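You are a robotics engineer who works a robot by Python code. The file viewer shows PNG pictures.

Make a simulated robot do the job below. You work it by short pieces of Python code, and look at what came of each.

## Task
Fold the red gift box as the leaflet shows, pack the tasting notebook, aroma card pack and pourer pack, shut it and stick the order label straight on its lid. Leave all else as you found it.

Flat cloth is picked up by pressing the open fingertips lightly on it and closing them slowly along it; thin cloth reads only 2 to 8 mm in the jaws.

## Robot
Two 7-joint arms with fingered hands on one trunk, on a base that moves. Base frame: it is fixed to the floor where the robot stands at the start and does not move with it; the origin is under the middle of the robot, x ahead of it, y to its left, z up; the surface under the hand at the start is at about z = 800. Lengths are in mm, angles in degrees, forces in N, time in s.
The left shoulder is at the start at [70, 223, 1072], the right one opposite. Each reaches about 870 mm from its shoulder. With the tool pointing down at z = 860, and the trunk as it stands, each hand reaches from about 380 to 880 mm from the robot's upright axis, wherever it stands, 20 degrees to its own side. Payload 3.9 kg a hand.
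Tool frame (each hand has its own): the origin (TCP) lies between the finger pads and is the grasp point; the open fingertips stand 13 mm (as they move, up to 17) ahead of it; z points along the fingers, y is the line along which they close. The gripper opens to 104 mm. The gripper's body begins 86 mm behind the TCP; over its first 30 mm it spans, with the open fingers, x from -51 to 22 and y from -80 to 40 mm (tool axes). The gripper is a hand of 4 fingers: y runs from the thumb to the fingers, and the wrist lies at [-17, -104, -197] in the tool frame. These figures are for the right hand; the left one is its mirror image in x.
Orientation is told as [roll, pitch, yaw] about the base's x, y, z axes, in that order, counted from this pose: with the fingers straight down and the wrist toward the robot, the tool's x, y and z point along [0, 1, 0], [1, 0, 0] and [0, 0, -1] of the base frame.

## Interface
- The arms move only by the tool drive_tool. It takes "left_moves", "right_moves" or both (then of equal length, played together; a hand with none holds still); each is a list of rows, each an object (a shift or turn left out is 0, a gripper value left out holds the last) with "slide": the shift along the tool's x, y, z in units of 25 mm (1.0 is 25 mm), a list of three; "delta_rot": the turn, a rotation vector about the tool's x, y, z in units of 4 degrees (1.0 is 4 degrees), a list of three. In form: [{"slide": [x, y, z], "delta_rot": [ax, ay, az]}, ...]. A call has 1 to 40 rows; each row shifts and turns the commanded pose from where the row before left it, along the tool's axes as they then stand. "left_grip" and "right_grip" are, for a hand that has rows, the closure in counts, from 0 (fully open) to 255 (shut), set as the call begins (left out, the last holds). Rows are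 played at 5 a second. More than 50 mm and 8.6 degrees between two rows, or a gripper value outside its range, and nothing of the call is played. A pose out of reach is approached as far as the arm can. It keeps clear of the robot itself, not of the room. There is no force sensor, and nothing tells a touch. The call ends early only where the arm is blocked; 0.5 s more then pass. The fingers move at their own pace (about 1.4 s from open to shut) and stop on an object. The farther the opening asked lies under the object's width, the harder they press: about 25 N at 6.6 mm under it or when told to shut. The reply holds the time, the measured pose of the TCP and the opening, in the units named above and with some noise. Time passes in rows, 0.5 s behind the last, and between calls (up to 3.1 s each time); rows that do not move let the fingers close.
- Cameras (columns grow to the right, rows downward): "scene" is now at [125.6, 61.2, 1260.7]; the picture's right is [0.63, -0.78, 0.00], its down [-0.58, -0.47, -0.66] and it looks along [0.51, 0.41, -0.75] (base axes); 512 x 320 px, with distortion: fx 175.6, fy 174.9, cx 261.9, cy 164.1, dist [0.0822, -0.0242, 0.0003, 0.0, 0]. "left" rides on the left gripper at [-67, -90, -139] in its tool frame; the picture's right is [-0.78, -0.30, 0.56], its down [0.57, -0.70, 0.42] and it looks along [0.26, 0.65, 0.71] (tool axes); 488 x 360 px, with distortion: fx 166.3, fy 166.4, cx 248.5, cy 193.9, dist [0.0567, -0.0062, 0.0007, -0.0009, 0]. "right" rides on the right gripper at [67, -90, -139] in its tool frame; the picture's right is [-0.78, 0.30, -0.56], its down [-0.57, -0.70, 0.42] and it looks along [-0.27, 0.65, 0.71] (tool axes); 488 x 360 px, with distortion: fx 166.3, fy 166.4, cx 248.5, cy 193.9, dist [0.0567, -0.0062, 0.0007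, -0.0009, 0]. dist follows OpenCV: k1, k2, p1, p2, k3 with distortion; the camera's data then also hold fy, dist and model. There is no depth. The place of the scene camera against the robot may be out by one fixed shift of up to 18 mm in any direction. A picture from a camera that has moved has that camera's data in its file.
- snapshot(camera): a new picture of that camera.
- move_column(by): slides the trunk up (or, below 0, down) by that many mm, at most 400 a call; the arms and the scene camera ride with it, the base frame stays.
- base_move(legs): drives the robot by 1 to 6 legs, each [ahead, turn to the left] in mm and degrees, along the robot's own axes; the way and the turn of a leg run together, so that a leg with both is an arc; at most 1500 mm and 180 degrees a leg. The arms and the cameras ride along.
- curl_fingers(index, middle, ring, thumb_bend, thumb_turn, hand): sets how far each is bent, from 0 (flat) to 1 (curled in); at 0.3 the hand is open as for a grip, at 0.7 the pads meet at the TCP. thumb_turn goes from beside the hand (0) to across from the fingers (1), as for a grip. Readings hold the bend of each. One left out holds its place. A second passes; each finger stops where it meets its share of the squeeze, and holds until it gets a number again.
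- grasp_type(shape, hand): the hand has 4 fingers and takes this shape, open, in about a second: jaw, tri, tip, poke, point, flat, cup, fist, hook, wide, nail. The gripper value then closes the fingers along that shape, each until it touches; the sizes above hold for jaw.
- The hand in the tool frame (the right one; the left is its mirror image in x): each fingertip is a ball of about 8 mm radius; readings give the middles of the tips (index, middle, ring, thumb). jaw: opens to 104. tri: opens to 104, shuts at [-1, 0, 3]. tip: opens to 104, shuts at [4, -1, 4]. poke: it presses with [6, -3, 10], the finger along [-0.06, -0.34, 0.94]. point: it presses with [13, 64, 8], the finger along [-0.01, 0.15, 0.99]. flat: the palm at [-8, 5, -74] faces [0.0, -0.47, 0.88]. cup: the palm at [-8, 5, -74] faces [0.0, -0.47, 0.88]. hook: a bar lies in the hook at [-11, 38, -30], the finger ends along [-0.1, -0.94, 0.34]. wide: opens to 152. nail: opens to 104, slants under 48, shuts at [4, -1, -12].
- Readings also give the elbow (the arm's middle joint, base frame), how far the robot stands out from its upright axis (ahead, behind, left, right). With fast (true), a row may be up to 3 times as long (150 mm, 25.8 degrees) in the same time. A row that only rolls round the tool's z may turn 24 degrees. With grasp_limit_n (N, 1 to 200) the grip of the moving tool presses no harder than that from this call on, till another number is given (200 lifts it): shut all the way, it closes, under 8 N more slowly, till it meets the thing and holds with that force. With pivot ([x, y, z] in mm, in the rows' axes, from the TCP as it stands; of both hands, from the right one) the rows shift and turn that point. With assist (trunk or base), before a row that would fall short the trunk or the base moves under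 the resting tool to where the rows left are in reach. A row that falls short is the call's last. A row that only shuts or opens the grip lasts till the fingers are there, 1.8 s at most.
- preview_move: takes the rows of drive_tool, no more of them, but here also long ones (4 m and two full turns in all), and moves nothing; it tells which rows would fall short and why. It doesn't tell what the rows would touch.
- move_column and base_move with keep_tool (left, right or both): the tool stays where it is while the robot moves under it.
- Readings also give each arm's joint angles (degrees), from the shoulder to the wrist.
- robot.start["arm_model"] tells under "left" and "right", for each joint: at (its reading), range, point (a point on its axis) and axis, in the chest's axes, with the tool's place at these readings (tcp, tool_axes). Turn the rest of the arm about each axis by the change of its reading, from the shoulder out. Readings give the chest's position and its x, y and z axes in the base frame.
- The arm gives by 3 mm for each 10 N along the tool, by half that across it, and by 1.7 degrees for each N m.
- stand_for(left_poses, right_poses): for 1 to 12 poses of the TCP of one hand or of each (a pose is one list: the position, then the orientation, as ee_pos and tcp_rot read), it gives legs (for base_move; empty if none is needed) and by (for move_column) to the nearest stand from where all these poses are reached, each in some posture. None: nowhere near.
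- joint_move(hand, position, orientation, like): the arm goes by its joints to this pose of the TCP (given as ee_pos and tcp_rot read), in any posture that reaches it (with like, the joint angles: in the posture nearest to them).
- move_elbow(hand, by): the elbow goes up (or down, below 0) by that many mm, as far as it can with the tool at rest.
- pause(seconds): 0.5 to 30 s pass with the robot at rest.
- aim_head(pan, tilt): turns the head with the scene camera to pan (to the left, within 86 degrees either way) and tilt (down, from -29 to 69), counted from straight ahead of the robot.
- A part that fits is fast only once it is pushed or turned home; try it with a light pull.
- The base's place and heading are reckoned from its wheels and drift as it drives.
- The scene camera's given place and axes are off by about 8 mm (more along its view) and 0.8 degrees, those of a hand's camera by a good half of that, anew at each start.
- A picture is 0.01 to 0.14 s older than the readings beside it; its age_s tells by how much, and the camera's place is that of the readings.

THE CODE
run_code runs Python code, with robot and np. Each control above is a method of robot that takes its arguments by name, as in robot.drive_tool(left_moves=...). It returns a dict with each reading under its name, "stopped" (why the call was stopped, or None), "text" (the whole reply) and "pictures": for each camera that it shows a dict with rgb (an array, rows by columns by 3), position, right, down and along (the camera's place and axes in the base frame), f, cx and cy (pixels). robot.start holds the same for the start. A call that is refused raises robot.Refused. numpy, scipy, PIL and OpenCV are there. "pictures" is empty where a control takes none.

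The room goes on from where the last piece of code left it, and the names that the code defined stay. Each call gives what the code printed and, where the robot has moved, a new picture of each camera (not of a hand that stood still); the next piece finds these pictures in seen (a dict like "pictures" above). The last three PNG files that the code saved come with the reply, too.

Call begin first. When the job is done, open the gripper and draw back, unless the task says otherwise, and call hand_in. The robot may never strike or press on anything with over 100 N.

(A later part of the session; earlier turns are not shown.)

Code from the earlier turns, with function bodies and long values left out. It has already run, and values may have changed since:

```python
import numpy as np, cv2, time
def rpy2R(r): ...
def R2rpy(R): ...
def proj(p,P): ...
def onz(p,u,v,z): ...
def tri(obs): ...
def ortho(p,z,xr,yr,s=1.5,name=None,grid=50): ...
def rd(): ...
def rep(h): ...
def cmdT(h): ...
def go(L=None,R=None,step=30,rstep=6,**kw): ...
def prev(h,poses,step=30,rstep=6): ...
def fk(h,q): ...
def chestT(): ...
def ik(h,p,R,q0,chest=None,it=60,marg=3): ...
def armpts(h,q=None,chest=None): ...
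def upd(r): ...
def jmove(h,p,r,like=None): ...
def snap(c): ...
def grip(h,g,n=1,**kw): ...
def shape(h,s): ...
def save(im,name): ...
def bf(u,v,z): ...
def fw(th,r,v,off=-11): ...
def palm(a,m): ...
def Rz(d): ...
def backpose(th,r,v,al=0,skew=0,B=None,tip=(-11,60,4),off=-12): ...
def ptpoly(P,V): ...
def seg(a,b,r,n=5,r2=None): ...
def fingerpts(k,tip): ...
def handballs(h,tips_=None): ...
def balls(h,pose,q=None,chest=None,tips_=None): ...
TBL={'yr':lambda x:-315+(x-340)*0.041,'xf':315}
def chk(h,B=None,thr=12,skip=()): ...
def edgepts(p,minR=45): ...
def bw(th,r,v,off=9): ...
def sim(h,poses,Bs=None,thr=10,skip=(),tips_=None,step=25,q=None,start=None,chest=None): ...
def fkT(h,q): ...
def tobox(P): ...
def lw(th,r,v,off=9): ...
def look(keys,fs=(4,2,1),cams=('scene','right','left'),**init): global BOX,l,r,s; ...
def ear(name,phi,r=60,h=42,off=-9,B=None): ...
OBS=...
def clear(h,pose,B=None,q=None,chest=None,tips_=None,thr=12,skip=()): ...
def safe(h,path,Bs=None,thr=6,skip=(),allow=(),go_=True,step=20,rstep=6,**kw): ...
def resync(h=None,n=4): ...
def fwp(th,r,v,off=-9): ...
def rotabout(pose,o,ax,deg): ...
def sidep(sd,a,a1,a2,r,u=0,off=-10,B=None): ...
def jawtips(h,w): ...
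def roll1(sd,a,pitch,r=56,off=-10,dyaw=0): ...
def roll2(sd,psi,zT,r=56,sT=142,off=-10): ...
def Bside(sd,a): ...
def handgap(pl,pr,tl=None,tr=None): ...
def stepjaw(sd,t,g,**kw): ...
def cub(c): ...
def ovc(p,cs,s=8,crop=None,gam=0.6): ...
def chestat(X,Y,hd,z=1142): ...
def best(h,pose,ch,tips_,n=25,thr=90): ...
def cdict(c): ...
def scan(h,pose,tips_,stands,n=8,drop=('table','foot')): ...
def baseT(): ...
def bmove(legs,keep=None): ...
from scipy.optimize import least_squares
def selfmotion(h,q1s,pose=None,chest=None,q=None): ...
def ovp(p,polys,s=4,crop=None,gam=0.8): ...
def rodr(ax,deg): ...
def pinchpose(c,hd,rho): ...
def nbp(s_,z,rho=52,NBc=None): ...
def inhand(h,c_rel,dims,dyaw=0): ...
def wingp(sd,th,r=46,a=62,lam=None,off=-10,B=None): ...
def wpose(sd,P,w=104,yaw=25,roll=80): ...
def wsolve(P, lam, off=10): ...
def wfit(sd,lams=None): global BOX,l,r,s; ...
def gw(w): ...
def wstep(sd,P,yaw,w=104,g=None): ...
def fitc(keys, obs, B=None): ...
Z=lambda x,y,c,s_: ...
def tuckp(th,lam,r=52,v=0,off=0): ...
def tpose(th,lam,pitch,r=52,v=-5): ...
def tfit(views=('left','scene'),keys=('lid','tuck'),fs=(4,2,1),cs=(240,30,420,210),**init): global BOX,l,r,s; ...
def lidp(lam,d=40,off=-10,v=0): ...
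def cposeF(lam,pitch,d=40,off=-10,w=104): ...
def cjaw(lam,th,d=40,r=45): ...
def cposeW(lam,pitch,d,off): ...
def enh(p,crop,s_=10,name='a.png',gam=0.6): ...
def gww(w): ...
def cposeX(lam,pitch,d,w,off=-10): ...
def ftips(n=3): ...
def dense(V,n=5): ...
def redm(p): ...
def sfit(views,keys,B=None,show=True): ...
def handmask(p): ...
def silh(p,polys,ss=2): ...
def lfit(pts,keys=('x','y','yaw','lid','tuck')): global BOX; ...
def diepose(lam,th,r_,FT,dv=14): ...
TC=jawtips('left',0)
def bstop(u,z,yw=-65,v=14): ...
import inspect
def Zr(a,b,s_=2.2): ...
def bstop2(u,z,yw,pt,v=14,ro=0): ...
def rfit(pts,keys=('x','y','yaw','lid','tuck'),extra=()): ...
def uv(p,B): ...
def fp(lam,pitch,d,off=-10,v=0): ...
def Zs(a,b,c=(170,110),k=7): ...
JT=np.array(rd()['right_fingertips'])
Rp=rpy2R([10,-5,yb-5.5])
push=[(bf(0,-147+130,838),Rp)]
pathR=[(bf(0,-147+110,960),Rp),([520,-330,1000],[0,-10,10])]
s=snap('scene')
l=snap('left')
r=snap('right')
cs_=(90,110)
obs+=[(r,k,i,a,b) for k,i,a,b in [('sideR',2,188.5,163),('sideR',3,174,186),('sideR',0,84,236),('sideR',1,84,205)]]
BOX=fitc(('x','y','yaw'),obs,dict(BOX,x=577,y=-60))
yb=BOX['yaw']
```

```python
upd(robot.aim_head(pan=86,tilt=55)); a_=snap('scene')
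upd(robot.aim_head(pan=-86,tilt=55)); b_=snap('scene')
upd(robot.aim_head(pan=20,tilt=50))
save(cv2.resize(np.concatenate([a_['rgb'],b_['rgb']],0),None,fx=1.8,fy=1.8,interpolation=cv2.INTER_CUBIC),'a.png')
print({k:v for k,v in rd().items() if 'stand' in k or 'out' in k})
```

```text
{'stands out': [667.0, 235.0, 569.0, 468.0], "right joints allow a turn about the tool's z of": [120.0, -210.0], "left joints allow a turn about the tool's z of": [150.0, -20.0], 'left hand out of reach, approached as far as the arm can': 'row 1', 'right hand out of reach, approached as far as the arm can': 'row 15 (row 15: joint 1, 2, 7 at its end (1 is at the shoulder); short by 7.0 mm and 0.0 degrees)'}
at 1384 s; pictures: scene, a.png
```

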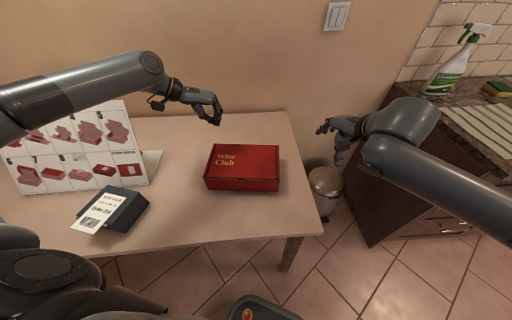

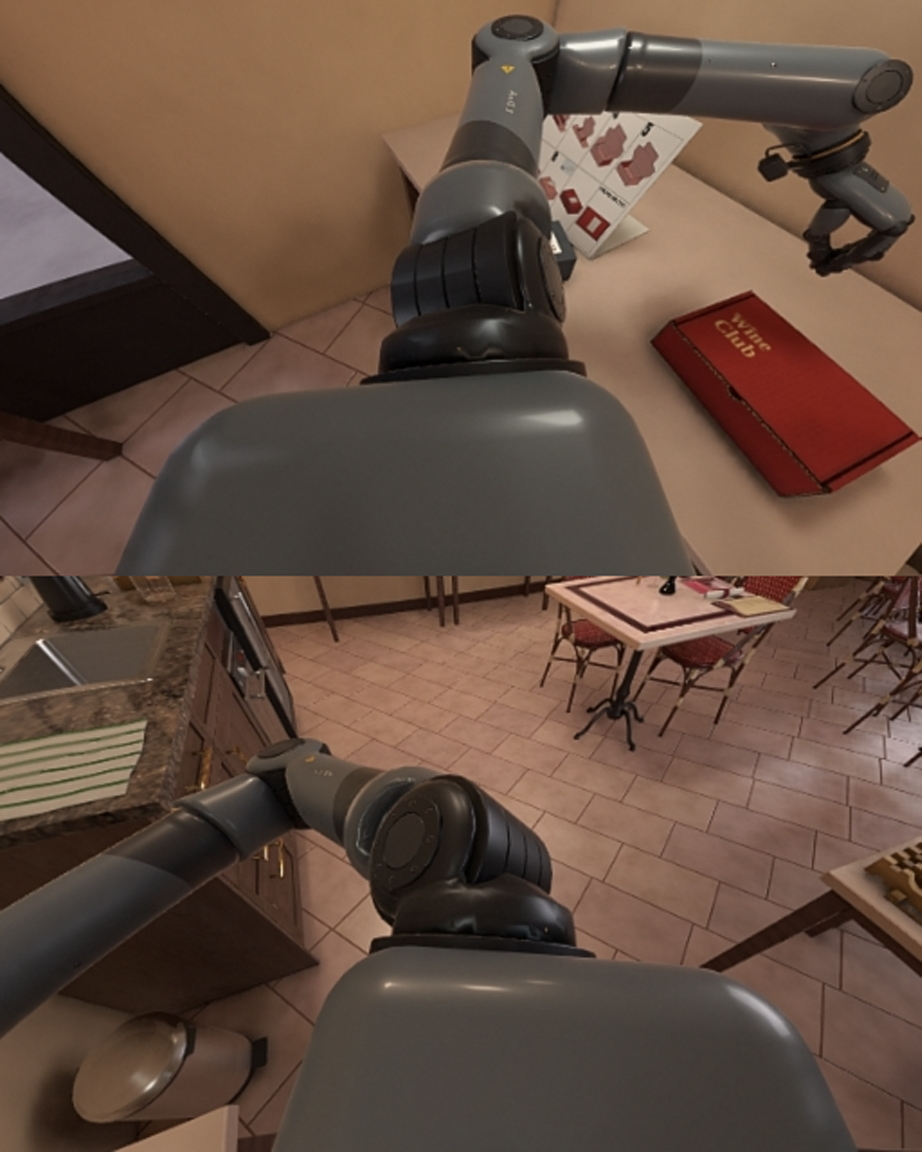

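```python
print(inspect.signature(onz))
for z in (700,760,820): print(z,np.round(onz(b_,822/1.8,(876-576)/1.8,z)),np.round(onz(b_,920/1.8,(955-576)/1.8,z)),np.round(onz(b_,920/1.8,(835-576)/1.8,z)))
print(np.round(onz(b_,700/1.8,(968-576)/1.8,0)),np.round(onz(a_,122/1.8,452/1.8,0)),np.round(onz(a_,270/1.8,338/1.8,0)),np.round(onz(a_,50/1.8,422/1.8,0)))
print(baseT())
```

```text
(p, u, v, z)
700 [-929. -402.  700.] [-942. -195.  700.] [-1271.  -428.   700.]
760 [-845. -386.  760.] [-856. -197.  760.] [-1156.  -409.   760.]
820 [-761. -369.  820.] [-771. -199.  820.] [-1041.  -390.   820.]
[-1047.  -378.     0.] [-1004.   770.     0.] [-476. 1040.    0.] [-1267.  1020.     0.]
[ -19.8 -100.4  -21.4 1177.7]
at 1384 s; pictures: none, as the robot has not moved
```

```python
bmove([[-200,0],[0,25]]); print(baseT()); rep('left'); rep('right')
upd(robot.aim_head(pan=25,tilt=45))
s=snap('scene'); l=snap('left')
enh(s,(150,80,330,230),5.5,'a.png',0.8)
```

```text
base None [-203.8  -28.5    3.4 1176.2] False [ 28.  93. -26. 101. 124. -48. -41.]
[-203.8  -28.5    3.4 1176.2]
left T pos [351.1 370.1 999.5] rpy [ -0.2 -12.  -43.5] err [0. 0. 0.] 0.0deg w 0.0 q [28, 93, -26, 101, 124, -48, -41]
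right T pos [382.6 -11.5 997.1] rpy [ 0.  -9.9 34.7] err [0. 0. 0.] 0.0deg w 104.0 q [54, 52, -54, 119, 42, -64, 47]
at 1388 s; pictures: scene, right, left, a.png
```

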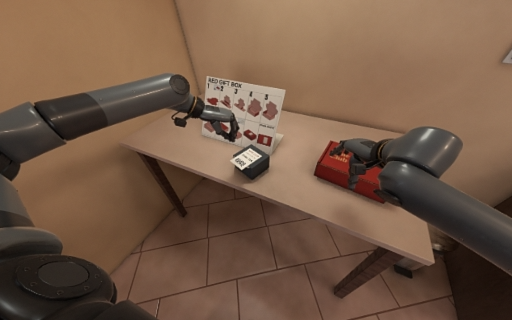

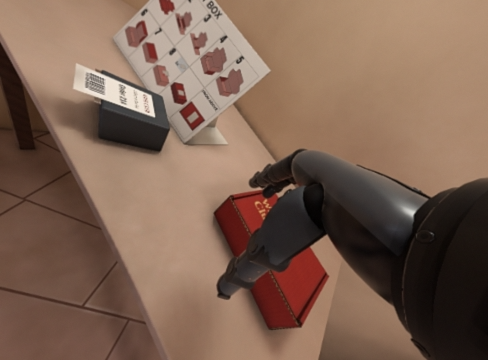

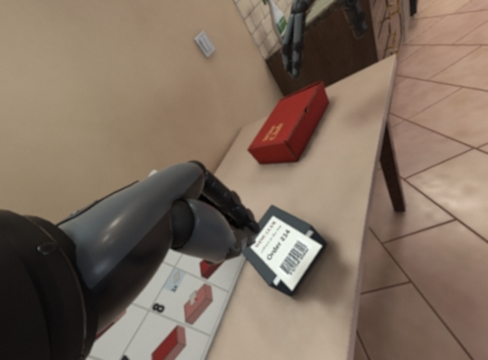

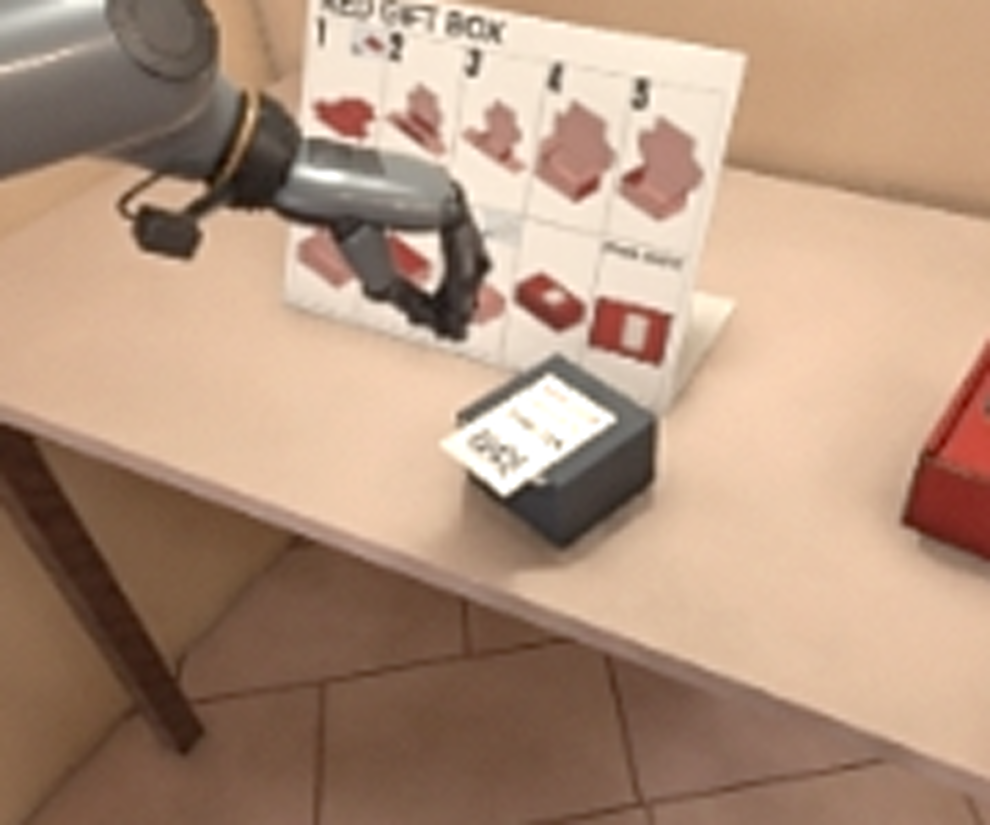

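```python
r=snap('right'); l=snap('left'); s=snap('scene')
enh(r,(60,50,190,165),8,'a.png',0.8); enh(l,(230,195,340,305),8,'b.png',0.8); enh(s,(220,135,280,190),14,'c.png',0.9)
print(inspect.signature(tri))
```

```text
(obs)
at 1388 s; pictures: a.png, b.png, c.png
```

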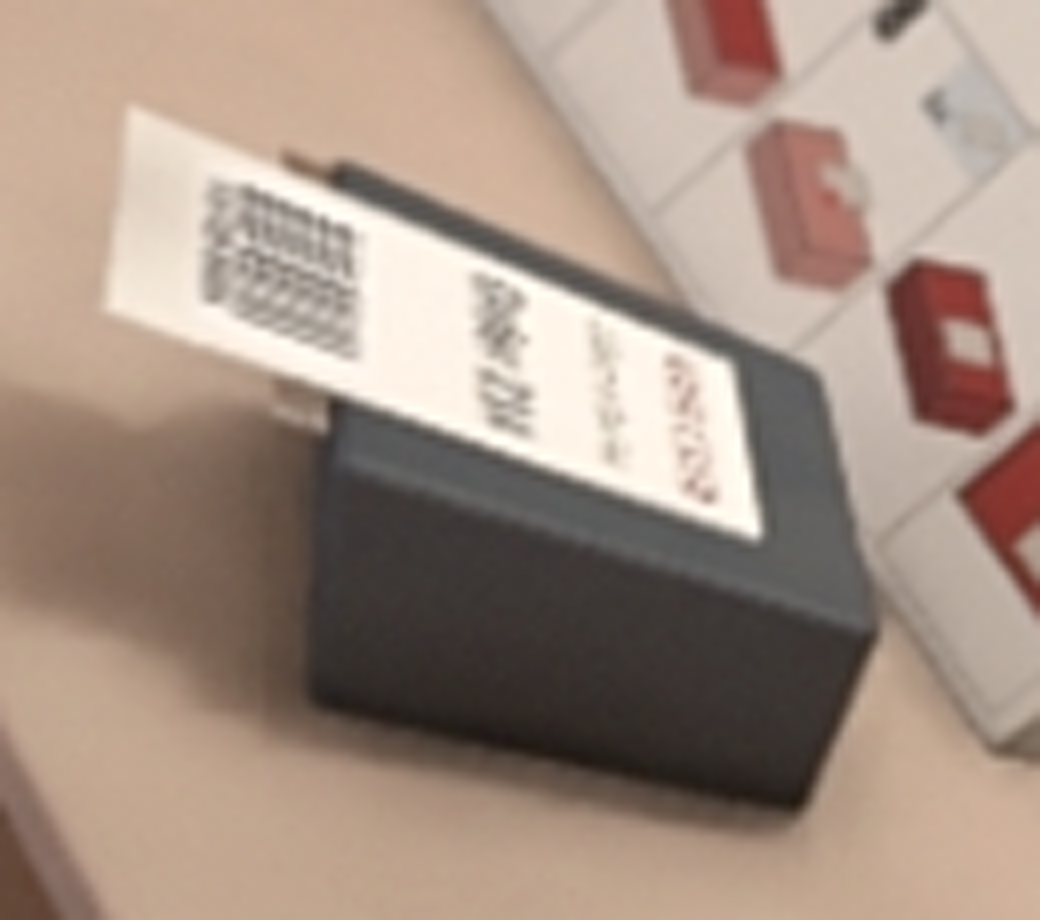

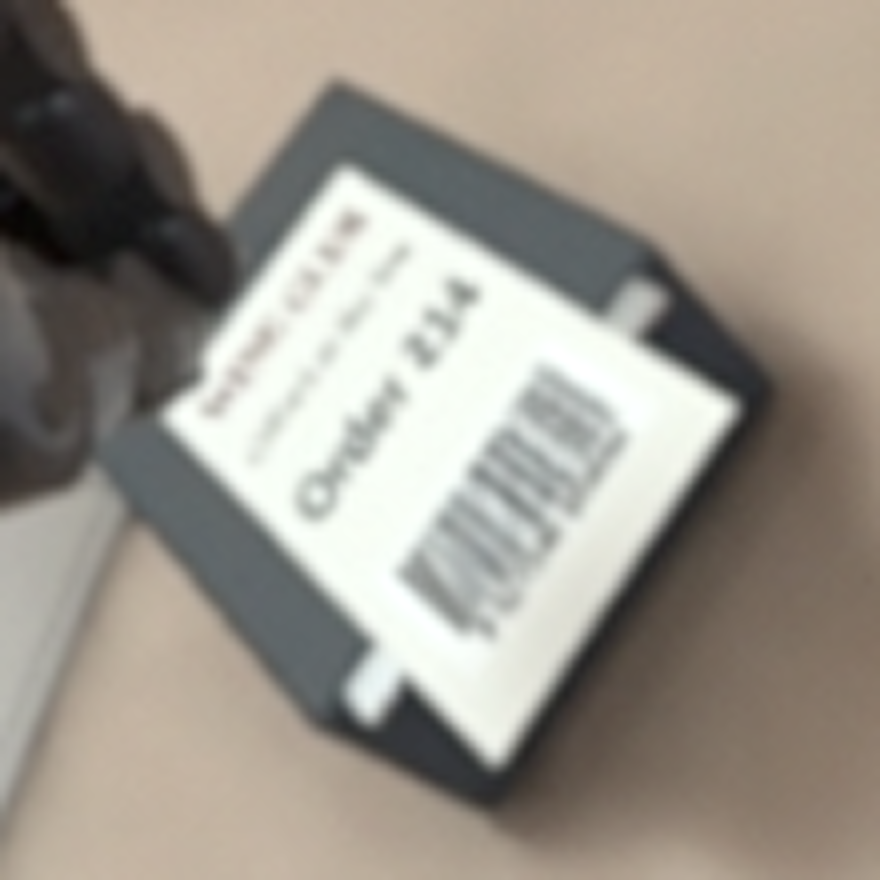

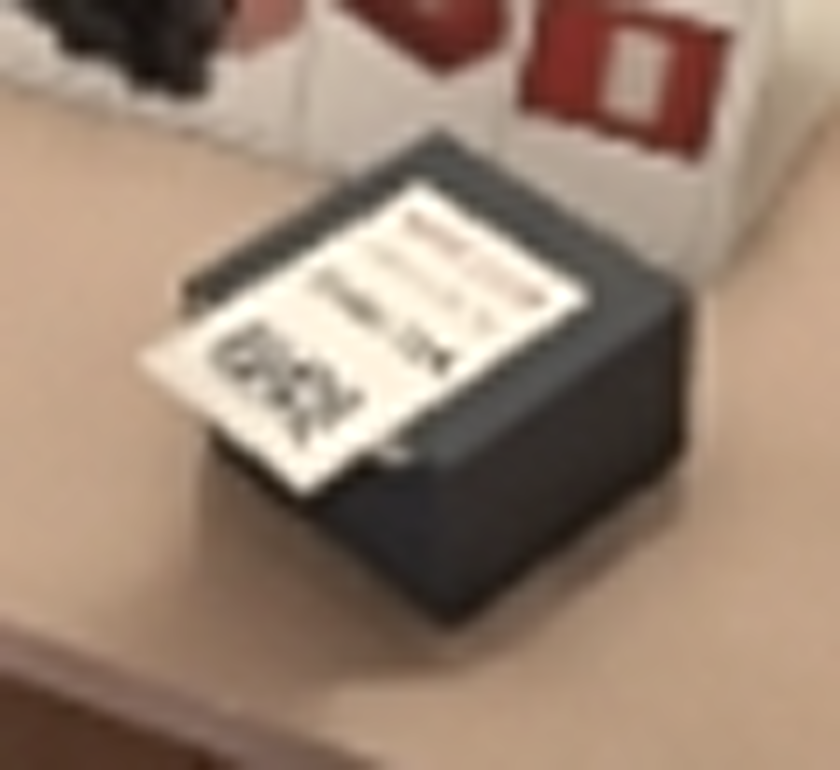

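```python
def tri3(views):
    def f_(X): return np.concatenate([np.ravel(proj(v,X[None]))-uv_ for v,uv_ in views])
    o=least_squares(f_,[400,340,860.]); return o.x,np.round(o.fun,1)
LB={}
for n,a,b,c in [('NL',(131,102),(497,772),(135,360)),('NR',(103,305),(745,403),(303,495)),('FR',(762,541),(345,162),(590,297)),('FL',(731,362),(160,418),(420,182)),
  ('dNR',(335,462),(648,243),(440,462)),('dFR',(876,632),(336,75),(690,288)),('dFL',(818,370),(98,450),(437,128)),('dNL',(338,160),(318,722),(185,285))]:
    X,e=tri3([(r,Z(*a,(60,50),8)),(l,Z(*b,(230,195),8)),(s,Z(*c,(220,135),14))]); LB[n]=X; print(n,np.round(X,1),e)
for a,b in [('NL','NR'),('FL','FR'),('NL','FL'),('NR','FR'),('dNR','dFR'),('dNL','dNR')]:
    d=LB[b]-LB[a]; print(a,b,round(np.linalg.norm(d),1),round(np.degrees(np.arctan2(d[1],d[0])),1))
enh(r,(140,45,215,135),11,'a.png',0.8)
```

```text
NL [353.1 400.  875.2] [-0.4  0.  -0.4  0.1  1.1  0.4]
NR [330.5 325.7 876.1] [-0.6  0.1 -0.6  0.1  1.2  0.2]
FR [439.9 293.  876.8] [-0.  -0.4  0.   0.3  1.2  0.3]
FL [462.4 367.8 875.8] [-0.1 -0.2 -0.2  0.2  0.9  0.5]
dNR [358.  297.8 873.5] [ 0.4 -0.6  0.3  0.3  1.2  0.9]
dFR [458.6 267.3 874.5] [-0.3 -0.4 -0.3  0.3  1.4  0.6]
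dFL [490.  380.2 869.4] [-1.6  0.9 -2.  -0.6  0.5  1.3]
dNL [390.4 408.  873.6] [ 0.1 -0.3  0.1  0.3  1.1  0.2]
NL NR 77.7 -106.9
FL FR 78.1 -106.8
NL FL 114.0 -16.4
NR FR 114.1 -16.6
dNR dFR 105.2 -16.9
dNL dNR 114.9 -106.4
at 1388 s; pictures: a.png
```

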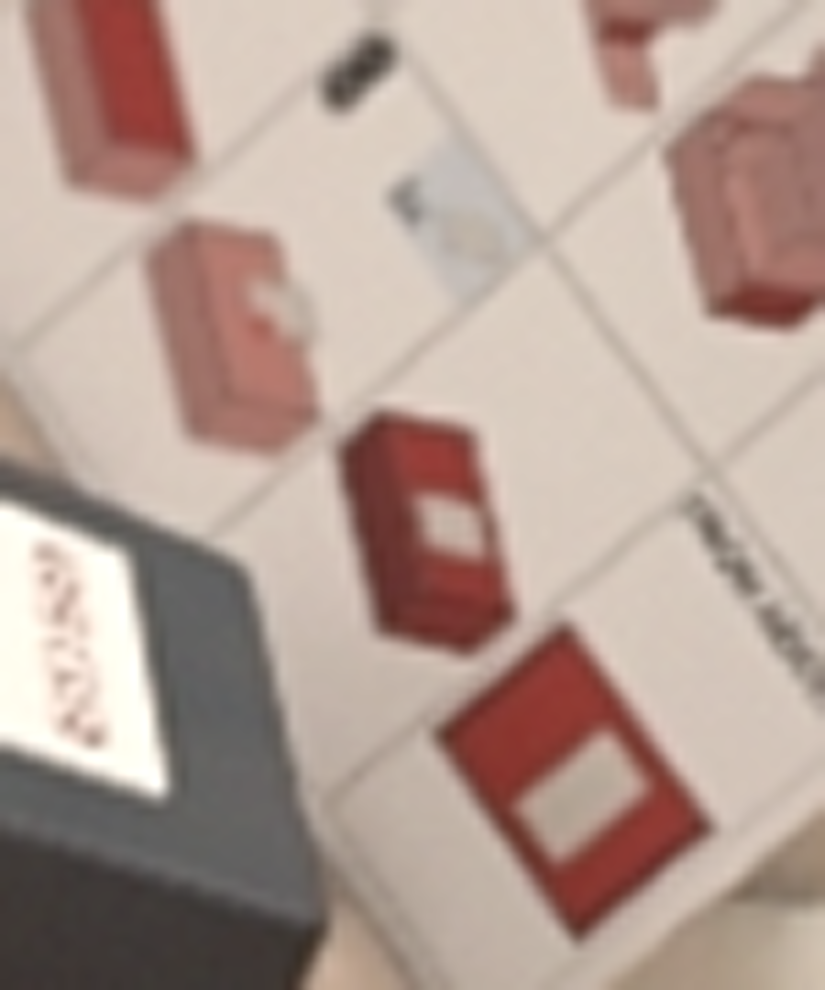

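```python
LO_=(LB['NL']+LB['NR'])/2; LO_[2]=876; lh=-16.6
la=np.array([np.cos(np.radians(lh)),np.sin(np.radians(lh)),0]); lb_=np.array([-la[1],la[0],0]); ez=np.array([0,0,1.])
RA=rpy2R([0,-90,lh]); F180=np.diag([-1,-1,1.]); RB=RA@F180
print(np.round(RA,2))
lims=np.array(robot.start['arm_model']['left']['range']); print(lims)
def sols(h,p,R,chest=None,n=40):
    rg=np.random.default_rng(0); out=[]
    lm=np.array(robot.start['arm_model'][h]['range'])
    for i in range(n):
        q=rg.uniform(lm[:,0]*0.7,lm[:,1]*0.7); q[0]=rg.uniform(0,90); q[1]=rg.uniform(10,90); q[2]=rg.uniform(-90,20); q[3]=rg.uniform(40,120)
        q,e,a=ik(h,p,R,q,chest=chest)
        if e<1 and a<1: out.append((np.min(np.minimum(q-lm[:,0],lm[:,1]-q)),q))
    out.sort(key=lambda t:-t[0]); return out
for nm,R in (('A',RA),('B',RB)):
    for m,q in sols('left',LO_+8*la,R)[:5]: print(nm,round(m),np.round(q).astype(int).tolist(),np.round(armpts('left',q)[0][3]))
PA=rpy2R([0,-67,yb])
for nm,R in (('A',PA),('B',PA@F180)):
  for st in [(-204,-28,3.4),(-100,-60,-15)]:
    ch=chestat(*st,1176)
    for m,q in sols('left',bf(-40,0,925),R,ch)[:3]: print('place',nm,st,round(m),np.round(q).astype(int).tolist(),np.round(armpts('left',q,ch)[0][3]))
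```

```text
[[ 0.29  0.    0.96]
 [ 0.96 -0.   -0.29]
 [ 0.    1.   -0.  ]]
[[ -66.  170.]
 [ -23.  147.]
 [-147.  147.]
 [   2.  144.]
 [-164.  164.]
 [-115.  115.]
 [-172.  172.]]
A 50 [-2, 29, -11, 69, 13, 65, 21] [-134.  335.  920.]
A 50 [-2, 30, -12, 70, 14, 65, 21] [-134.  337.  921.]
A 50 [-1, 33, -16, 71, 19, 65, 18] [-135.  349.  928.]
A 49 [-1, 26, -7, 68, 7, 65, 24] [-132.  323.  914.]
A 49 [-1, 38, -23, 73, 28, 66, 13] [-134.  370.  942.]
B 45 [-11, 65, -8, 99, -95, 26, -27] [-174.  459. 1051.]
B 45 [-9, 71, -13, 99, -91, 21, -27] [-166.  470. 1074.]
B 45 [-8, 73, -15, 99, -89, 19, -27] [-162.  473. 1083.]
B 45 [-12, 47, 5, 99, -107, 40, -33] [-186.  411.  982.]
B 45 [-12, 47, 6, 99, -107, 41, -33] [-186.  409.  979.]
place A (-204, -28, 3.4) 37 [55, 14, -77, 51, -64, -57, 133] [ 106.  218. 1018.]
place A (-204, -28, 3.4) 37 [49, 14, -59, 73, 119, 53, -75] [  92.  226. 1000.]
place A (-204, -28, 3.4) 37 [54, 14, -76, 51, -64, -57, 133] [ 106.  218. 1016.]
place A (-100, -60, -15) 49 [5, 28, -34, 95, -90, -49, 112] [104. 239. 915.]
place A (-100, -60, -15) 48 [10, 35, -42, 96, -81, -57, 113] [136. 261. 937.]
place A (-100, -60, -15) 48 [16, 41, -50, 96, -75, -63, 114] [164. 274. 959.]
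place B (-204, -28, 3.4) 40 [87, 17, -90, 65, 65, -59, -111] [ 163.  187. 1169.]
place B (-204, -28, 3.4) 40 [93, 17, -99, 66, 73, -53, -108] [ 164.  179. 1196.]
place B (-204, -28, 3.4) 38 [80, 15, -80, 64, 56, -64, -115] [ 158.  188. 1137.]
place B (-100, -60, -15) 44 [84, 61, -89, 100, -116, 63, 77] [ 309.  240. 1224.]
place B (-100, -60, -15) 44 [75, 61, -79, 100, -120, 68, 74] [ 307.  251. 1194.]
place B (-100, -60, -15) 43 [75, 61, -78, 101, -120, 68, 74] [ 306.  251. 1192.]
at 1388 s; pictures: none, as the robot has not moved
```

```python
bl=balls('left',(np.zeros(3),np.eye(3)),tips_=TC)
for k,v in bl.items(): print(k,np.round(v).astype(int).tolist())
save(ortho(s,800,(200,700),(0,700),1.4,'a.png',True) if False else s['rgb'],'tmp.png') if False else None
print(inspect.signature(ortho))
for a,b in [(122,143),(200,175),(300,213),(432,263)]: print(np.round(onz(s,a,b,800)))
ortho(s,800,(200,800),(100,800),1.3,'a.png')
ortho(l,800,(200,800),(-300,600),1.1,'b.png')
```

```text
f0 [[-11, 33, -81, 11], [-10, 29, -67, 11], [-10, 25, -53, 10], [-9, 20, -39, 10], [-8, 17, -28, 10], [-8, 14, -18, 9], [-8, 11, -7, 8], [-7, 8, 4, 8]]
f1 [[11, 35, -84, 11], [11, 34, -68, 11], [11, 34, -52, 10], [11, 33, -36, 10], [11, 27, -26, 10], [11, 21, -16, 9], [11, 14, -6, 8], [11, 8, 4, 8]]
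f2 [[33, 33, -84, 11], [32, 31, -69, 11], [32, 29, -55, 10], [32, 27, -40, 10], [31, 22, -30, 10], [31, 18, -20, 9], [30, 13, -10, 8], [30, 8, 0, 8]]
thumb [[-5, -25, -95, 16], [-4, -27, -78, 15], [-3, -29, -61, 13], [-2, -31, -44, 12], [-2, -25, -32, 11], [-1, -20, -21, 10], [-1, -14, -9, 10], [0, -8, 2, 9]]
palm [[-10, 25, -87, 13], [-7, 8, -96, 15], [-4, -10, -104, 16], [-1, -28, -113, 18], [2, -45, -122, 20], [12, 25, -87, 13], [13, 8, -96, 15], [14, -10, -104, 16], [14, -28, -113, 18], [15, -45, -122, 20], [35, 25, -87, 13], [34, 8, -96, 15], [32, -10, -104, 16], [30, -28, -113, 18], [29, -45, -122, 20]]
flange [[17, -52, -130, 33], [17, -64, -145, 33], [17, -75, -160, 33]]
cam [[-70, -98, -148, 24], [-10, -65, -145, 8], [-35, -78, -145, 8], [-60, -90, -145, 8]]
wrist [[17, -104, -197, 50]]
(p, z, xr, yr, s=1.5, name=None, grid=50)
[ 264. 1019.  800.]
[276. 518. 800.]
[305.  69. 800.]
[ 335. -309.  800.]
at 1388 s; pictures: a.png, b.png
```

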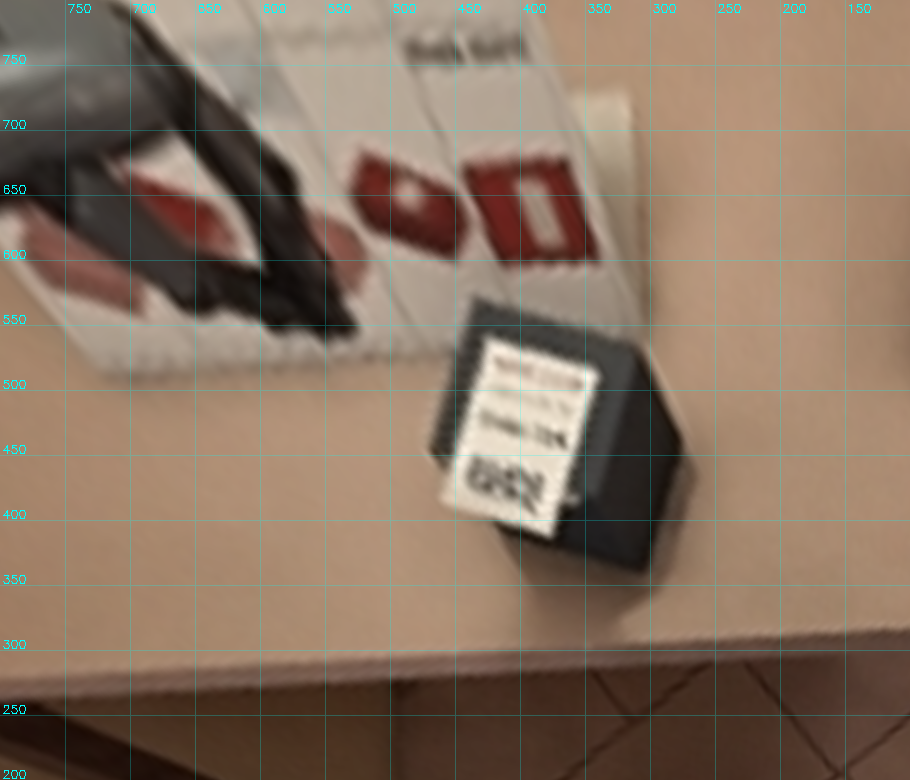

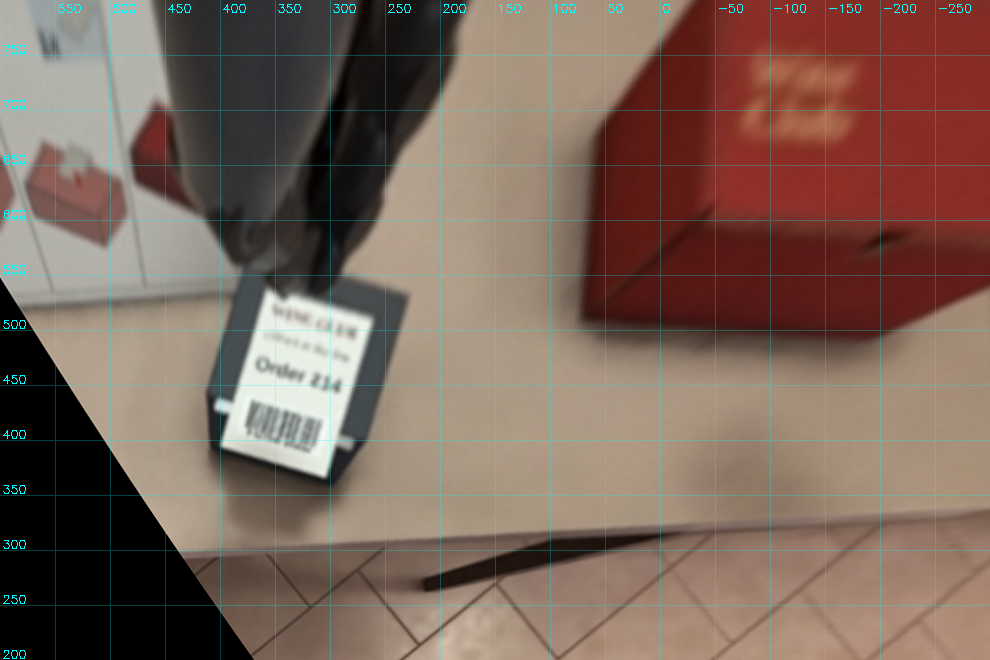

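```python
OBS['dispTop']=np.array([LB['dFR'],LB['dNR'],LB['dNL'],[490,378,874.]]); OBS['dispTop'][:,2]=875
OBS['dispSide']=np.array([OBS['dispTop'][0],OBS['dispTop'][1],[358,298,800],[458.6,267,800]])
OBS['dispFront']=np.array([OBS['dispTop'][1],OBS['dispTop'][2],[390,408,800],[358,298,800]])
print(TBL if np.size(TBL)<30 else type(TBL))
pathL=[([330,400,1010],[0,-40,-30]),([300,390,980],[0,-70,-20]),(LO_-70*la+[0,0,50],RA),(LO_-45*la,RA)]
sim('left',pathL,thr=25,tips_=TC); print(prev('left',pathL))
pathR=[([410,100,960],[0,-20,45])]
sim('right',pathR,thr=25,tips_=JT); print(prev('right',pathR))
```

```text
{'yr': <function <lambda> at 0x7f5f119fb100>, 'xf': 315}
  0 [-23, 90, 17, 103, 161, -28, -75] ikerr 0 elb [-177, 487, 1180] {}
  1 [-23, 44, 23, 107, 161, -34, -104] ikerr 0 elb [-239, 401, 988] {}
  2 [-15, 20, 26, 91, 161, -61, -121] ikerr 0 elb [-210, 304, 912] {}
  3 [-8, 18, 25, 78, 158, -67, -125] ikerr 0 elb [-171, 299, 904] {}
every row is in reach
left fingertips at the last pose, as now bent (base frame): [[163.0, 446.0, 879.0], [161.0, 464.0, 879.0], [158.0, 483.0, 880.0], [160.0, 454.0, 873.0]]
  0 [55, 35, -61, 103, 30, -47, 43] ikerr 0 elb [142, -335, 1061] {}
every row is in reach
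right fingertips at the last pose, as now bent (base frame): [[369.0, 285.0, 978.0], [390.0, 276.0, 977.0], [411.0, 264.0, 980.0], [330.0, 178.0, 939.0]]
at 1388 s; pictures: scene
```

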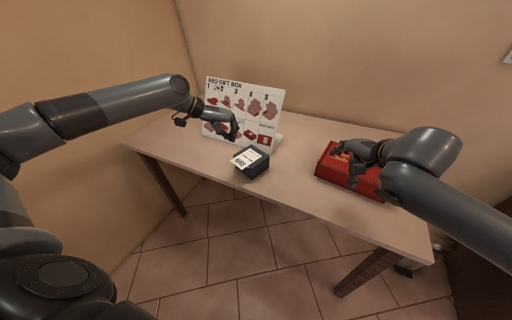

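```python
st=([370,380,1060],[0,-25,-40])
q1_=sim('left',[st],thr=25,tips_=TC)
tg=np.array([330,385,1030.])
S_=sols('left',tg,RA)
for m,q in S_[:6]: print(round(m),np.round(q).astype(int).tolist(),np.round(armpts('left',q)[0][3]))
q2_,e,a=ik('left',tg,RA,np.array([0,45,-20,90,30,40,10.])); print(np.round(q2_),e,a)
for t in np.linspace(0,1,7):
    o=armpts('left',q1_+(q2_-q1_)*t); print(np.round(o[0][3]),np.round(o[0][5]),np.round(o[1]) if np.size(o[1])==3 else [np.round(k) for k in o[1][:1]])
sim('left',[(LO_-60*la+[0,0,60],RA),(LO_-45*la,RA),(LO_+8*la,RA)],q=q2_,start=(tg,RA),tips_=TC,thr=25)
```

```text
0 [22, 96, -17, 97, 139, -43, -49] ikerr 0 elb [-105, 485, 1212] {}
47 [-9, 24, 10, 95, -9, 45, 44] [-172.  319.  913.]
46 [-11, 32, 4, 98, 7, 44, 33] [-186.  353.  933.]
45 [-12, 34, 3, 99, 10, 44, 31] [-188.  360.  938.]
44 [-8, 21, 12, 95, -13, 46, 47] [-166.  309.  908.]
44 [-12, 37, 1, 100, 15, 44, 28] [-191.  369.  945.]
43 [-13, 39, 0, 101, 19, 44, 24] [-193.  379.  953.]
[-14.  49.  -6. 103.  35.  47.  14.] 0.0014058548318460627 0.00013169281055201975
[-105.  485. 1212.] [ 245.  507. 1194.] [ 370.  380. 1060.]
[-103.  486. 1170.] [ 247.  506. 1138.] [ 409.  408. 1019.]
[-108.  483. 1127.] [ 242.  502. 1085.] [434. 429. 997.]
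[-121.  474. 1086.] [ 228.  494. 1037.] [440. 439. 993.]
[-141.  459. 1047.] [207. 484. 994.] [ 424.  435. 1003.]
[-166.  438. 1014.] [179. 472. 957.] [ 387.  418. 1017.]
[-196.  413.  986.] [146. 457. 925.] [ 330.  385. 1030.]
  0 [-17, 46, -13, 94, 31, 61, 13] ikerr 0 elb [-214, 397, 974] {}
  1 [-9, 42, -21, 79, 29, 69, 13] ikerr 0 elb [-177, 382, 953] {}
  2 [-1, 39, -23, 73, 29, 67, 12] ikerr 0 elb [-133, 372, 943] {'f0-dispTop': 16, 'f0-dispFront': 16, 'f1-dispTop': 16, 'f1-dispFront': 16, 'f2-dispTop': 19, 'f2-dispFront': 19, 'thumb-dispTop': 16, 'thumb-dispFront': 15}
at 1388 s; pictures: none, as the robot has not moved
```

```python
go(L=[st],step=20,rstep=6)
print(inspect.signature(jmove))
jmove('left',tg,[0,-90,lh],like=[float(x) for x in q2_])
shape('left','tri'); grip('left',170); 
print(rd()['left_fingertips'])
go(R=pathR,step=20,rstep=6)
s=snap('scene'); r=snap('right'); l=snap('left')
```

```text
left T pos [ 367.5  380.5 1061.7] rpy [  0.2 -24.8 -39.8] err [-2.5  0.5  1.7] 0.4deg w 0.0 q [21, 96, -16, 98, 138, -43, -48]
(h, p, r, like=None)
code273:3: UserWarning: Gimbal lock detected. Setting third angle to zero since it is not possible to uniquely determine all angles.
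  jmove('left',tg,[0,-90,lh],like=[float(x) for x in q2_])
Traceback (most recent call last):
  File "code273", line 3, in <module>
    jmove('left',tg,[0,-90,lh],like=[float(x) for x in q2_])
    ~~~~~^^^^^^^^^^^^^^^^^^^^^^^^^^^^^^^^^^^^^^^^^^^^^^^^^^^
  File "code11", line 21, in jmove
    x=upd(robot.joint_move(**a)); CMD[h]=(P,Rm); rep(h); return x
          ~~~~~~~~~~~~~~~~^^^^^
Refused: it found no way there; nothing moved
at 1389 s; pictures: scene, left
```

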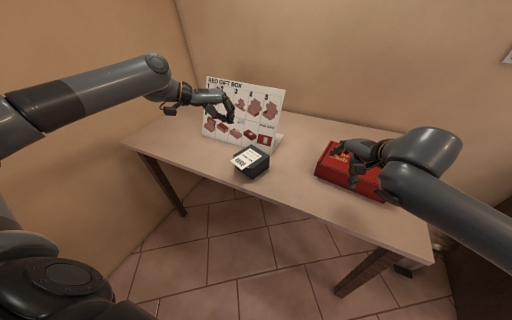

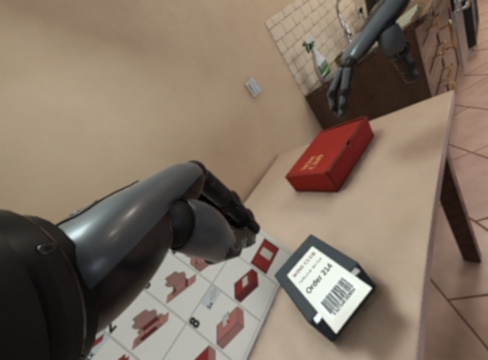

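```python
qa=np.array(rd()['left_joint angles'],float)
for tg_,rp in [([330,385,1030],[0,-88,lh]),([350,385,1000],[0,-88,lh]),([370,385,1040],[0,-70,lh]),([370,385,1040],[0,-60,-10]),([370,385,1040],[0,-60,0]),([370,400,1040],[0,-50,10])]:
    for seed in ([0,70,-20,95,60,30,0.],[0,45,-20,90,30,40,10.]):
        q2_,e,a=ik('left',np.array(tg_,float),rpy2R(rp),np.array(seed))
        pts=np.array([armpts('left',qa+(q2_-qa)*t)[1][0] if np.size(armpts('left',qa)[1])!=3 else armpts('left',qa+(q2_-qa)*t)[1] for t in np.linspace(0,1,11)])
        print(tg_,rp,np.round(q2_).astype(int).tolist(),round(e),'minz',round(pts[:,2].min()),'maxX',round(pts[:,0].max()))
```

```text
[330, 385, 1030] [0, -88, -16.6] [-14, 67, -15, 108, 58, 54, 1] 0 minz 991 maxX 425
[330, 385, 1030] [0, -88, -16.6] [-15, 50, -5, 105, 35, 44, 14] 0 minz 995 maxX 434
[350, 385, 1000] [0, -88, -16.6] [-7, 64, -22, 100, 55, 56, 3] 0 minz 982 maxX 437
[350, 385, 1000] [0, -88, -16.6] [-9, 49, -10, 97, 34, 48, 14] 0 minz 990 maxX 445
[370, 385, 1040] [0, -70, -16.6] [-14, 73, -6, 113, 67, 29, 0] 0 minz 1001 maxX 413
[370, 385, 1040] [0, -70, -16.6] [-13, 58, -1, 110, 37, 21, 19] 0 minz 1001 maxX 424
[370, 385, 1040] [0, -60, -10] [-11, 42, 13, 121, 64, -14, -16] 0 minz 1004 maxX 401
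[370, 385, 1040] [0, -60, -10] [-13, 50, 6, 118, 37, -3, 14] 0 minz 991 maxX 408
[370, 385, 1040] [0, -60, 0] [-5, 17, 16, 125, 39, -27, -15] 0 minz 1005 maxX 413
[370, 385, 1040] [0, -60, 0] [-8, 26, 11, 123, 28, -19, 2] 0 minz 990 maxX 413
[370, 400, 1040] [0, -50, 10] [2, 10, 15, 126, 14, -43, -2] 0 minz 1006 maxX 422
[370, 400, 1040] [0, -50, 10] [0, 14, 13, 125, 12, -41, 4] 0 minz 999 maxX 419
at 1389 s; pictures: none, as the robot has not moved
```

```python
for tg_,rp,lk in [([350,385,1000],[0,-88,lh],[-7,64,-22,100,55,56,3]),([370,385,1040],[0,-70,lh],[-14,73,-6,113,67,29,0]),([370,385,1040],[0,-60,-10],[-11,42,13,121,64,-14,-16])]:
    try:
        jmove('left',np.array(tg_,float),rp,like=[float(x) for x in lk]); break
    except robot.Refused as e: print('refused',tg_,e)
rep('left')
```

```text
refused [350, 385, 1000] it found no way there; nothing moved
left T pos [ 373.7  385.6 1039.5] rpy [ -0.6 -69.6 -15.8] err [ 3.7  0.6 -0.5] 0.5deg w 0.0 q [108, 25, 147, 100, -17, -115, -129]
left T pos [ 373.7  385.6 1039.5] rpy [ -0.6 -69.6 -15.8] err [ 3.7  0.6 -0.5] 0.5deg w 0.0 q [108, 25, 147, 100, -17, -115, -129]
at 1396 s; pictures: scene, left
```

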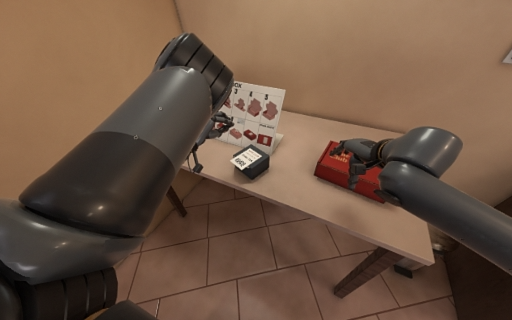

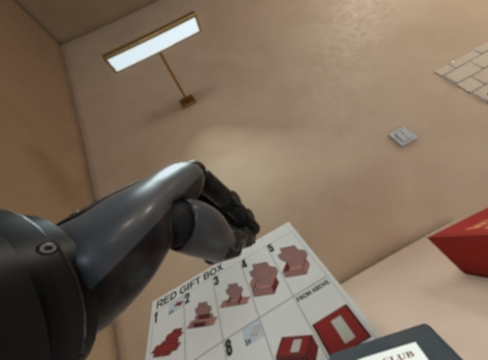

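```python
s_old=s; s=snap('scene')
save(cv2.resize(np.concatenate([s_old['rgb'][60:220,180:400],s['rgb'][60:220,180:400]],1),None,fx=2.5,fy=2.5,interpolation=cv2.INTER_CUBIC),'a.png')
qa=np.array(rd()['left_joint angles'],float); print(np.round(armpts('left',qa)[0]), baseT())
```

```text
[[-143.  129. 1176.]
 [-127.  192. 1202.]
 [ -46.  201. 1230.]
 [ 148.  244. 1279.]
 [ 172.  332. 1212.]
 [ 165.  462. 1011.]
 [ 216.  448. 1027.]] [-203.7  -28.2    3.4 1176.1]
at 1396 s; pictures: a.png
```

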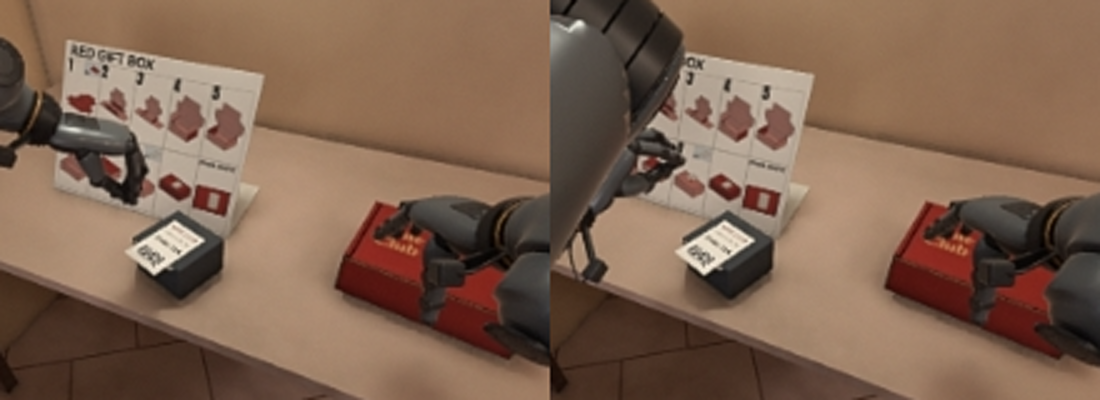

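```python
def selfm(h,j,vals,pose=None,chest=None,q=None,pr=True):
    p,Rm=pose or cmdT(h); ch=chest or chestT(); q=np.array(rd()[h+'_joint angles'] if q is None else q,float); out=[]
    for v in vals:
        def f_(x):
            a,b=fk(h,np.insert(x,j,v))[:2]; P=ch[0]+ch[1]@a; M=ch[1]@b
            return np.r_[P-p,200*cv2.Rodrigues(M@Rm.T)[0].ravel()]
        o=least_squares(f_,np.delete(q,j)); q=np.insert(o.x,j,v); out.append(q)
        if pr: print(np.round(q).astype(int).tolist(),round(float(np.linalg.norm(o.fun)),1),np.round(armpts(h,q,ch)[0][3]))
    return out
o_=selfm('left',2,np.arange(147,-70,-12))
```

```text
[108, 26, 147, 100, -17, -116, -130] 0.0 [ 147.  248. 1279.]
[100, 10, 135, 105, 5, -119, -112] 0.0 [ 163.  188. 1221.]
[89, -2, 123, 109, 25, -116, -97] 0.0 [ 157.  146. 1154.]
[78, -11, 111, 112, 38, -110, -87] 0.0 [ 138.  125. 1095.]
[66, -15, 99, 114, 48, -103, -79] 0.0 [ 112.  118. 1044.]
[54, -17, 87, 115, 56, -96, -74] 0.0 [  83.  122. 1002.]
[43, -16, 75, 115, 63, -88, -69] 0.0 [ 50. 134. 965.]
[31, -13, 63, 116, 69, -79, -66] 0.0 [ 13. 155. 933.]
[19, -7, 51, 116, 76, -68, -62] 0.0 [-32. 189. 908.]
[7, 5, 39, 115, 86, -54, -60] 0.0 [-87. 243. 895.]
[-4, 25, 27, 114, 104, -34, -63] 0.0 [-150.  331.  918.]
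[-12, 58, 15, 103, 177, -21, -113] 0.0 [-183.  447. 1030.]
[-11, 73, 3, 96, 216, -29, -141] 0.0 [-171.  476. 1092.]
[-8, 83, -9, 94, 234, -37, -152] 0.0 [-155.  486. 1135.]
[-2, 90, -21, 93, 245, -43, -157] 0.0 [-141.  489. 1165.]
[6, 94, -33, 93, 251, -47, -159] 0.0 [-129.  489. 1185.]
[15, 97, -45, 94, 255, -51, -160] 0.0 [-120.  488. 1199.]
[25, 99, -57, 94, 257, -53, -161] 0.0 [-113.  486. 1210.]
[35, 100, -69, 94, 259, -55, -162] 0.0 [-106.  485. 1219.]
at 1396 s; pictures: none, as the robot has not moved
```

```python
x_=upd(robot.move_elbow(hand='left',by=-370)); print(x_['stopped']); print(x_['text'][:600])
rep('left'); print(np.round(armpts('left',np.array(rd()['left_joint angles'],float))[0][3]))
```

```text
None
t: 1396.9
left_ee_pos: [227.6, 486.2, 1039.4]
left_tcp_rot: [-0.6, -69.5, 3.2]
left_gripper_width: 0.0
left_shape: jaw
left_bend: [0.71, 0.71, 0.71, 0.72, 1.0]
left_fingertips: [[-7.2, 3.4, 3.3], [11.1, 2.5, 3.4], [30.3, 4.4, -0.6], [0.9, -3.0, 1.3]]
left_joint angles: [107.7, 25.3, 146.5, 100.5, -16.6, -115.2, -129.0]
left_elbow: [61.4, 278.8, 1279.9]
left hand out of reach, approached as far as the arm can: row 1
right_ee_pos: [365.4, 114.1, 997.2]
right_tcp_rot: [0.0, -9.9, 53.7]
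right_gripper_width: 104.0
right_shape: jaw
right_bend: [0.3, 0.3, 0.3, 0.3, 0.97]
right_fingertips: [[12.4, 59.
left T pos [ 373.5  385.6 1039.4] rpy [ -0.6 -69.5 -15.8] err [ 3.5  0.6 -0.6] 0.6deg w 0.0 q [108, 25, 146, 100, -17, -115, -129]
[ 148.  244. 1278.]
at 1397 s; pictures: scene
```

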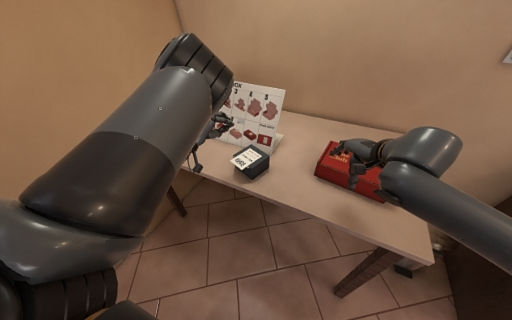

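```python
def fkT(h,q,ch=None):
    ch=ch or chestT(); a,b=fk(h,np.array(q,float))[:2]; return ch[0]+ch[1]@a, ch[1]@b
qa=np.array(rd()['left_joint angles'],float)
qb=qa.copy(); qb[5]=-95; qb[2]=140
pb,Rb=fkT('left',qb); print(np.round(pb),np.round(R2rpy(Rb)))
pb[2]=max(pb[2],1030)
qc=sim('left',[(pb,Rb)],thr=40,tips_=TC); print(prev('left',[(pb,Rb)]))
o_=selfm('left',2,np.arange(qc[2],-30,-15),pose=(pb,Rb),q=qc)
```

```text
[ 373.  482. 1012.] [  6. -55.  -3.]
  0 [110, 24, 138, 102, -17, -95, -127] ikerr 0 elb [146, 237, 1289] {}
every row is in reach
left fingertips at the last pose, as now bent (base frame): [[205.0, 573.0, 1031.0], [198.0, 590.0, 1032.0], [189.0, 607.0, 1036.0], [196.0, 579.0, 1028.0]]
[110, 24, 138, 102, -17, -95, -127] 0.0 [ 146.  237. 1289.]
[96, 6, 123, 106, 3, -97, -108] 0.0 [ 164.  178. 1203.]
[81, -4, 108, 110, 17, -94, -92] 0.0 [ 151.  150. 1121.]
[66, -10, 93, 112, 28, -88, -80] 0.0 [ 123.  144. 1052.]
[51, -11, 78, 114, 36, -81, -70] 0.0 [ 85. 154. 994.]
[36, -8, 63, 114, 44, -72, -60] 0.0 [ 37. 179. 947.]
[20, 1, 48, 115, 50, -60, -50] 0.0 [-24. 224. 912.]
[5, 16, 33, 115, 56, -43, -36] 0.0 [-100.  297.  907.]
[-8, 40, 18, 113, 51, -18, -10] 0.0 [-171.  392.  961.]
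[-9, 61, 3, 100, -6, 0, 64] 25.2 [-170.  452. 1037.]
[-14, 99, -12, 93, -93, -29, 188] 0.0 [-152.  486. 1212.]
[-3, 104, -27, 94, -88, -34, 188] 0.0 [-141.  483. 1233.]
at 1397 s; pictures: scene
```

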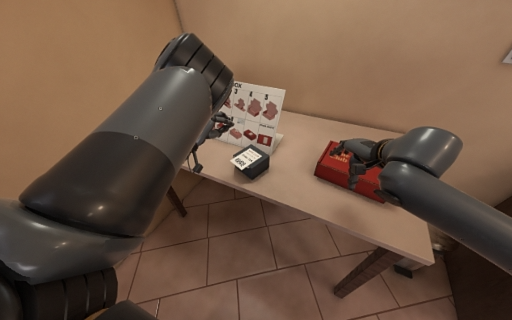

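```python
go(L=[(pb,Rb)],step=15,rstep=4)
x_=upd(robot.move_elbow(hand='left',by=-375)); print(x_['stopped'])
rep('left'); print(np.round(armpts('left',np.array(rd()['left_joint angles'],float))[0][3]), baseT())
```

```text
left T pos [ 375.2  481.5 1029.8] rpy [  5.5 -54.8  -3. ] err [ 1.8 -0.4 -0.2] 0.8deg w 0.0 q [109, 22, 136, 102, -15, -94, -125]
None
left T pos [ 375.7  481.7 1029.7] rpy [  5.5 -54.8  -3. ] err [ 2.3 -0.2 -0.3] 0.8deg w 0.0 q [24, -2, 50, 115, 48, -63, -51]
[-10. 213. 918.] [-204.7  -27.4    3.4 1176.2]
at 1402 s; pictures: scene, left
```

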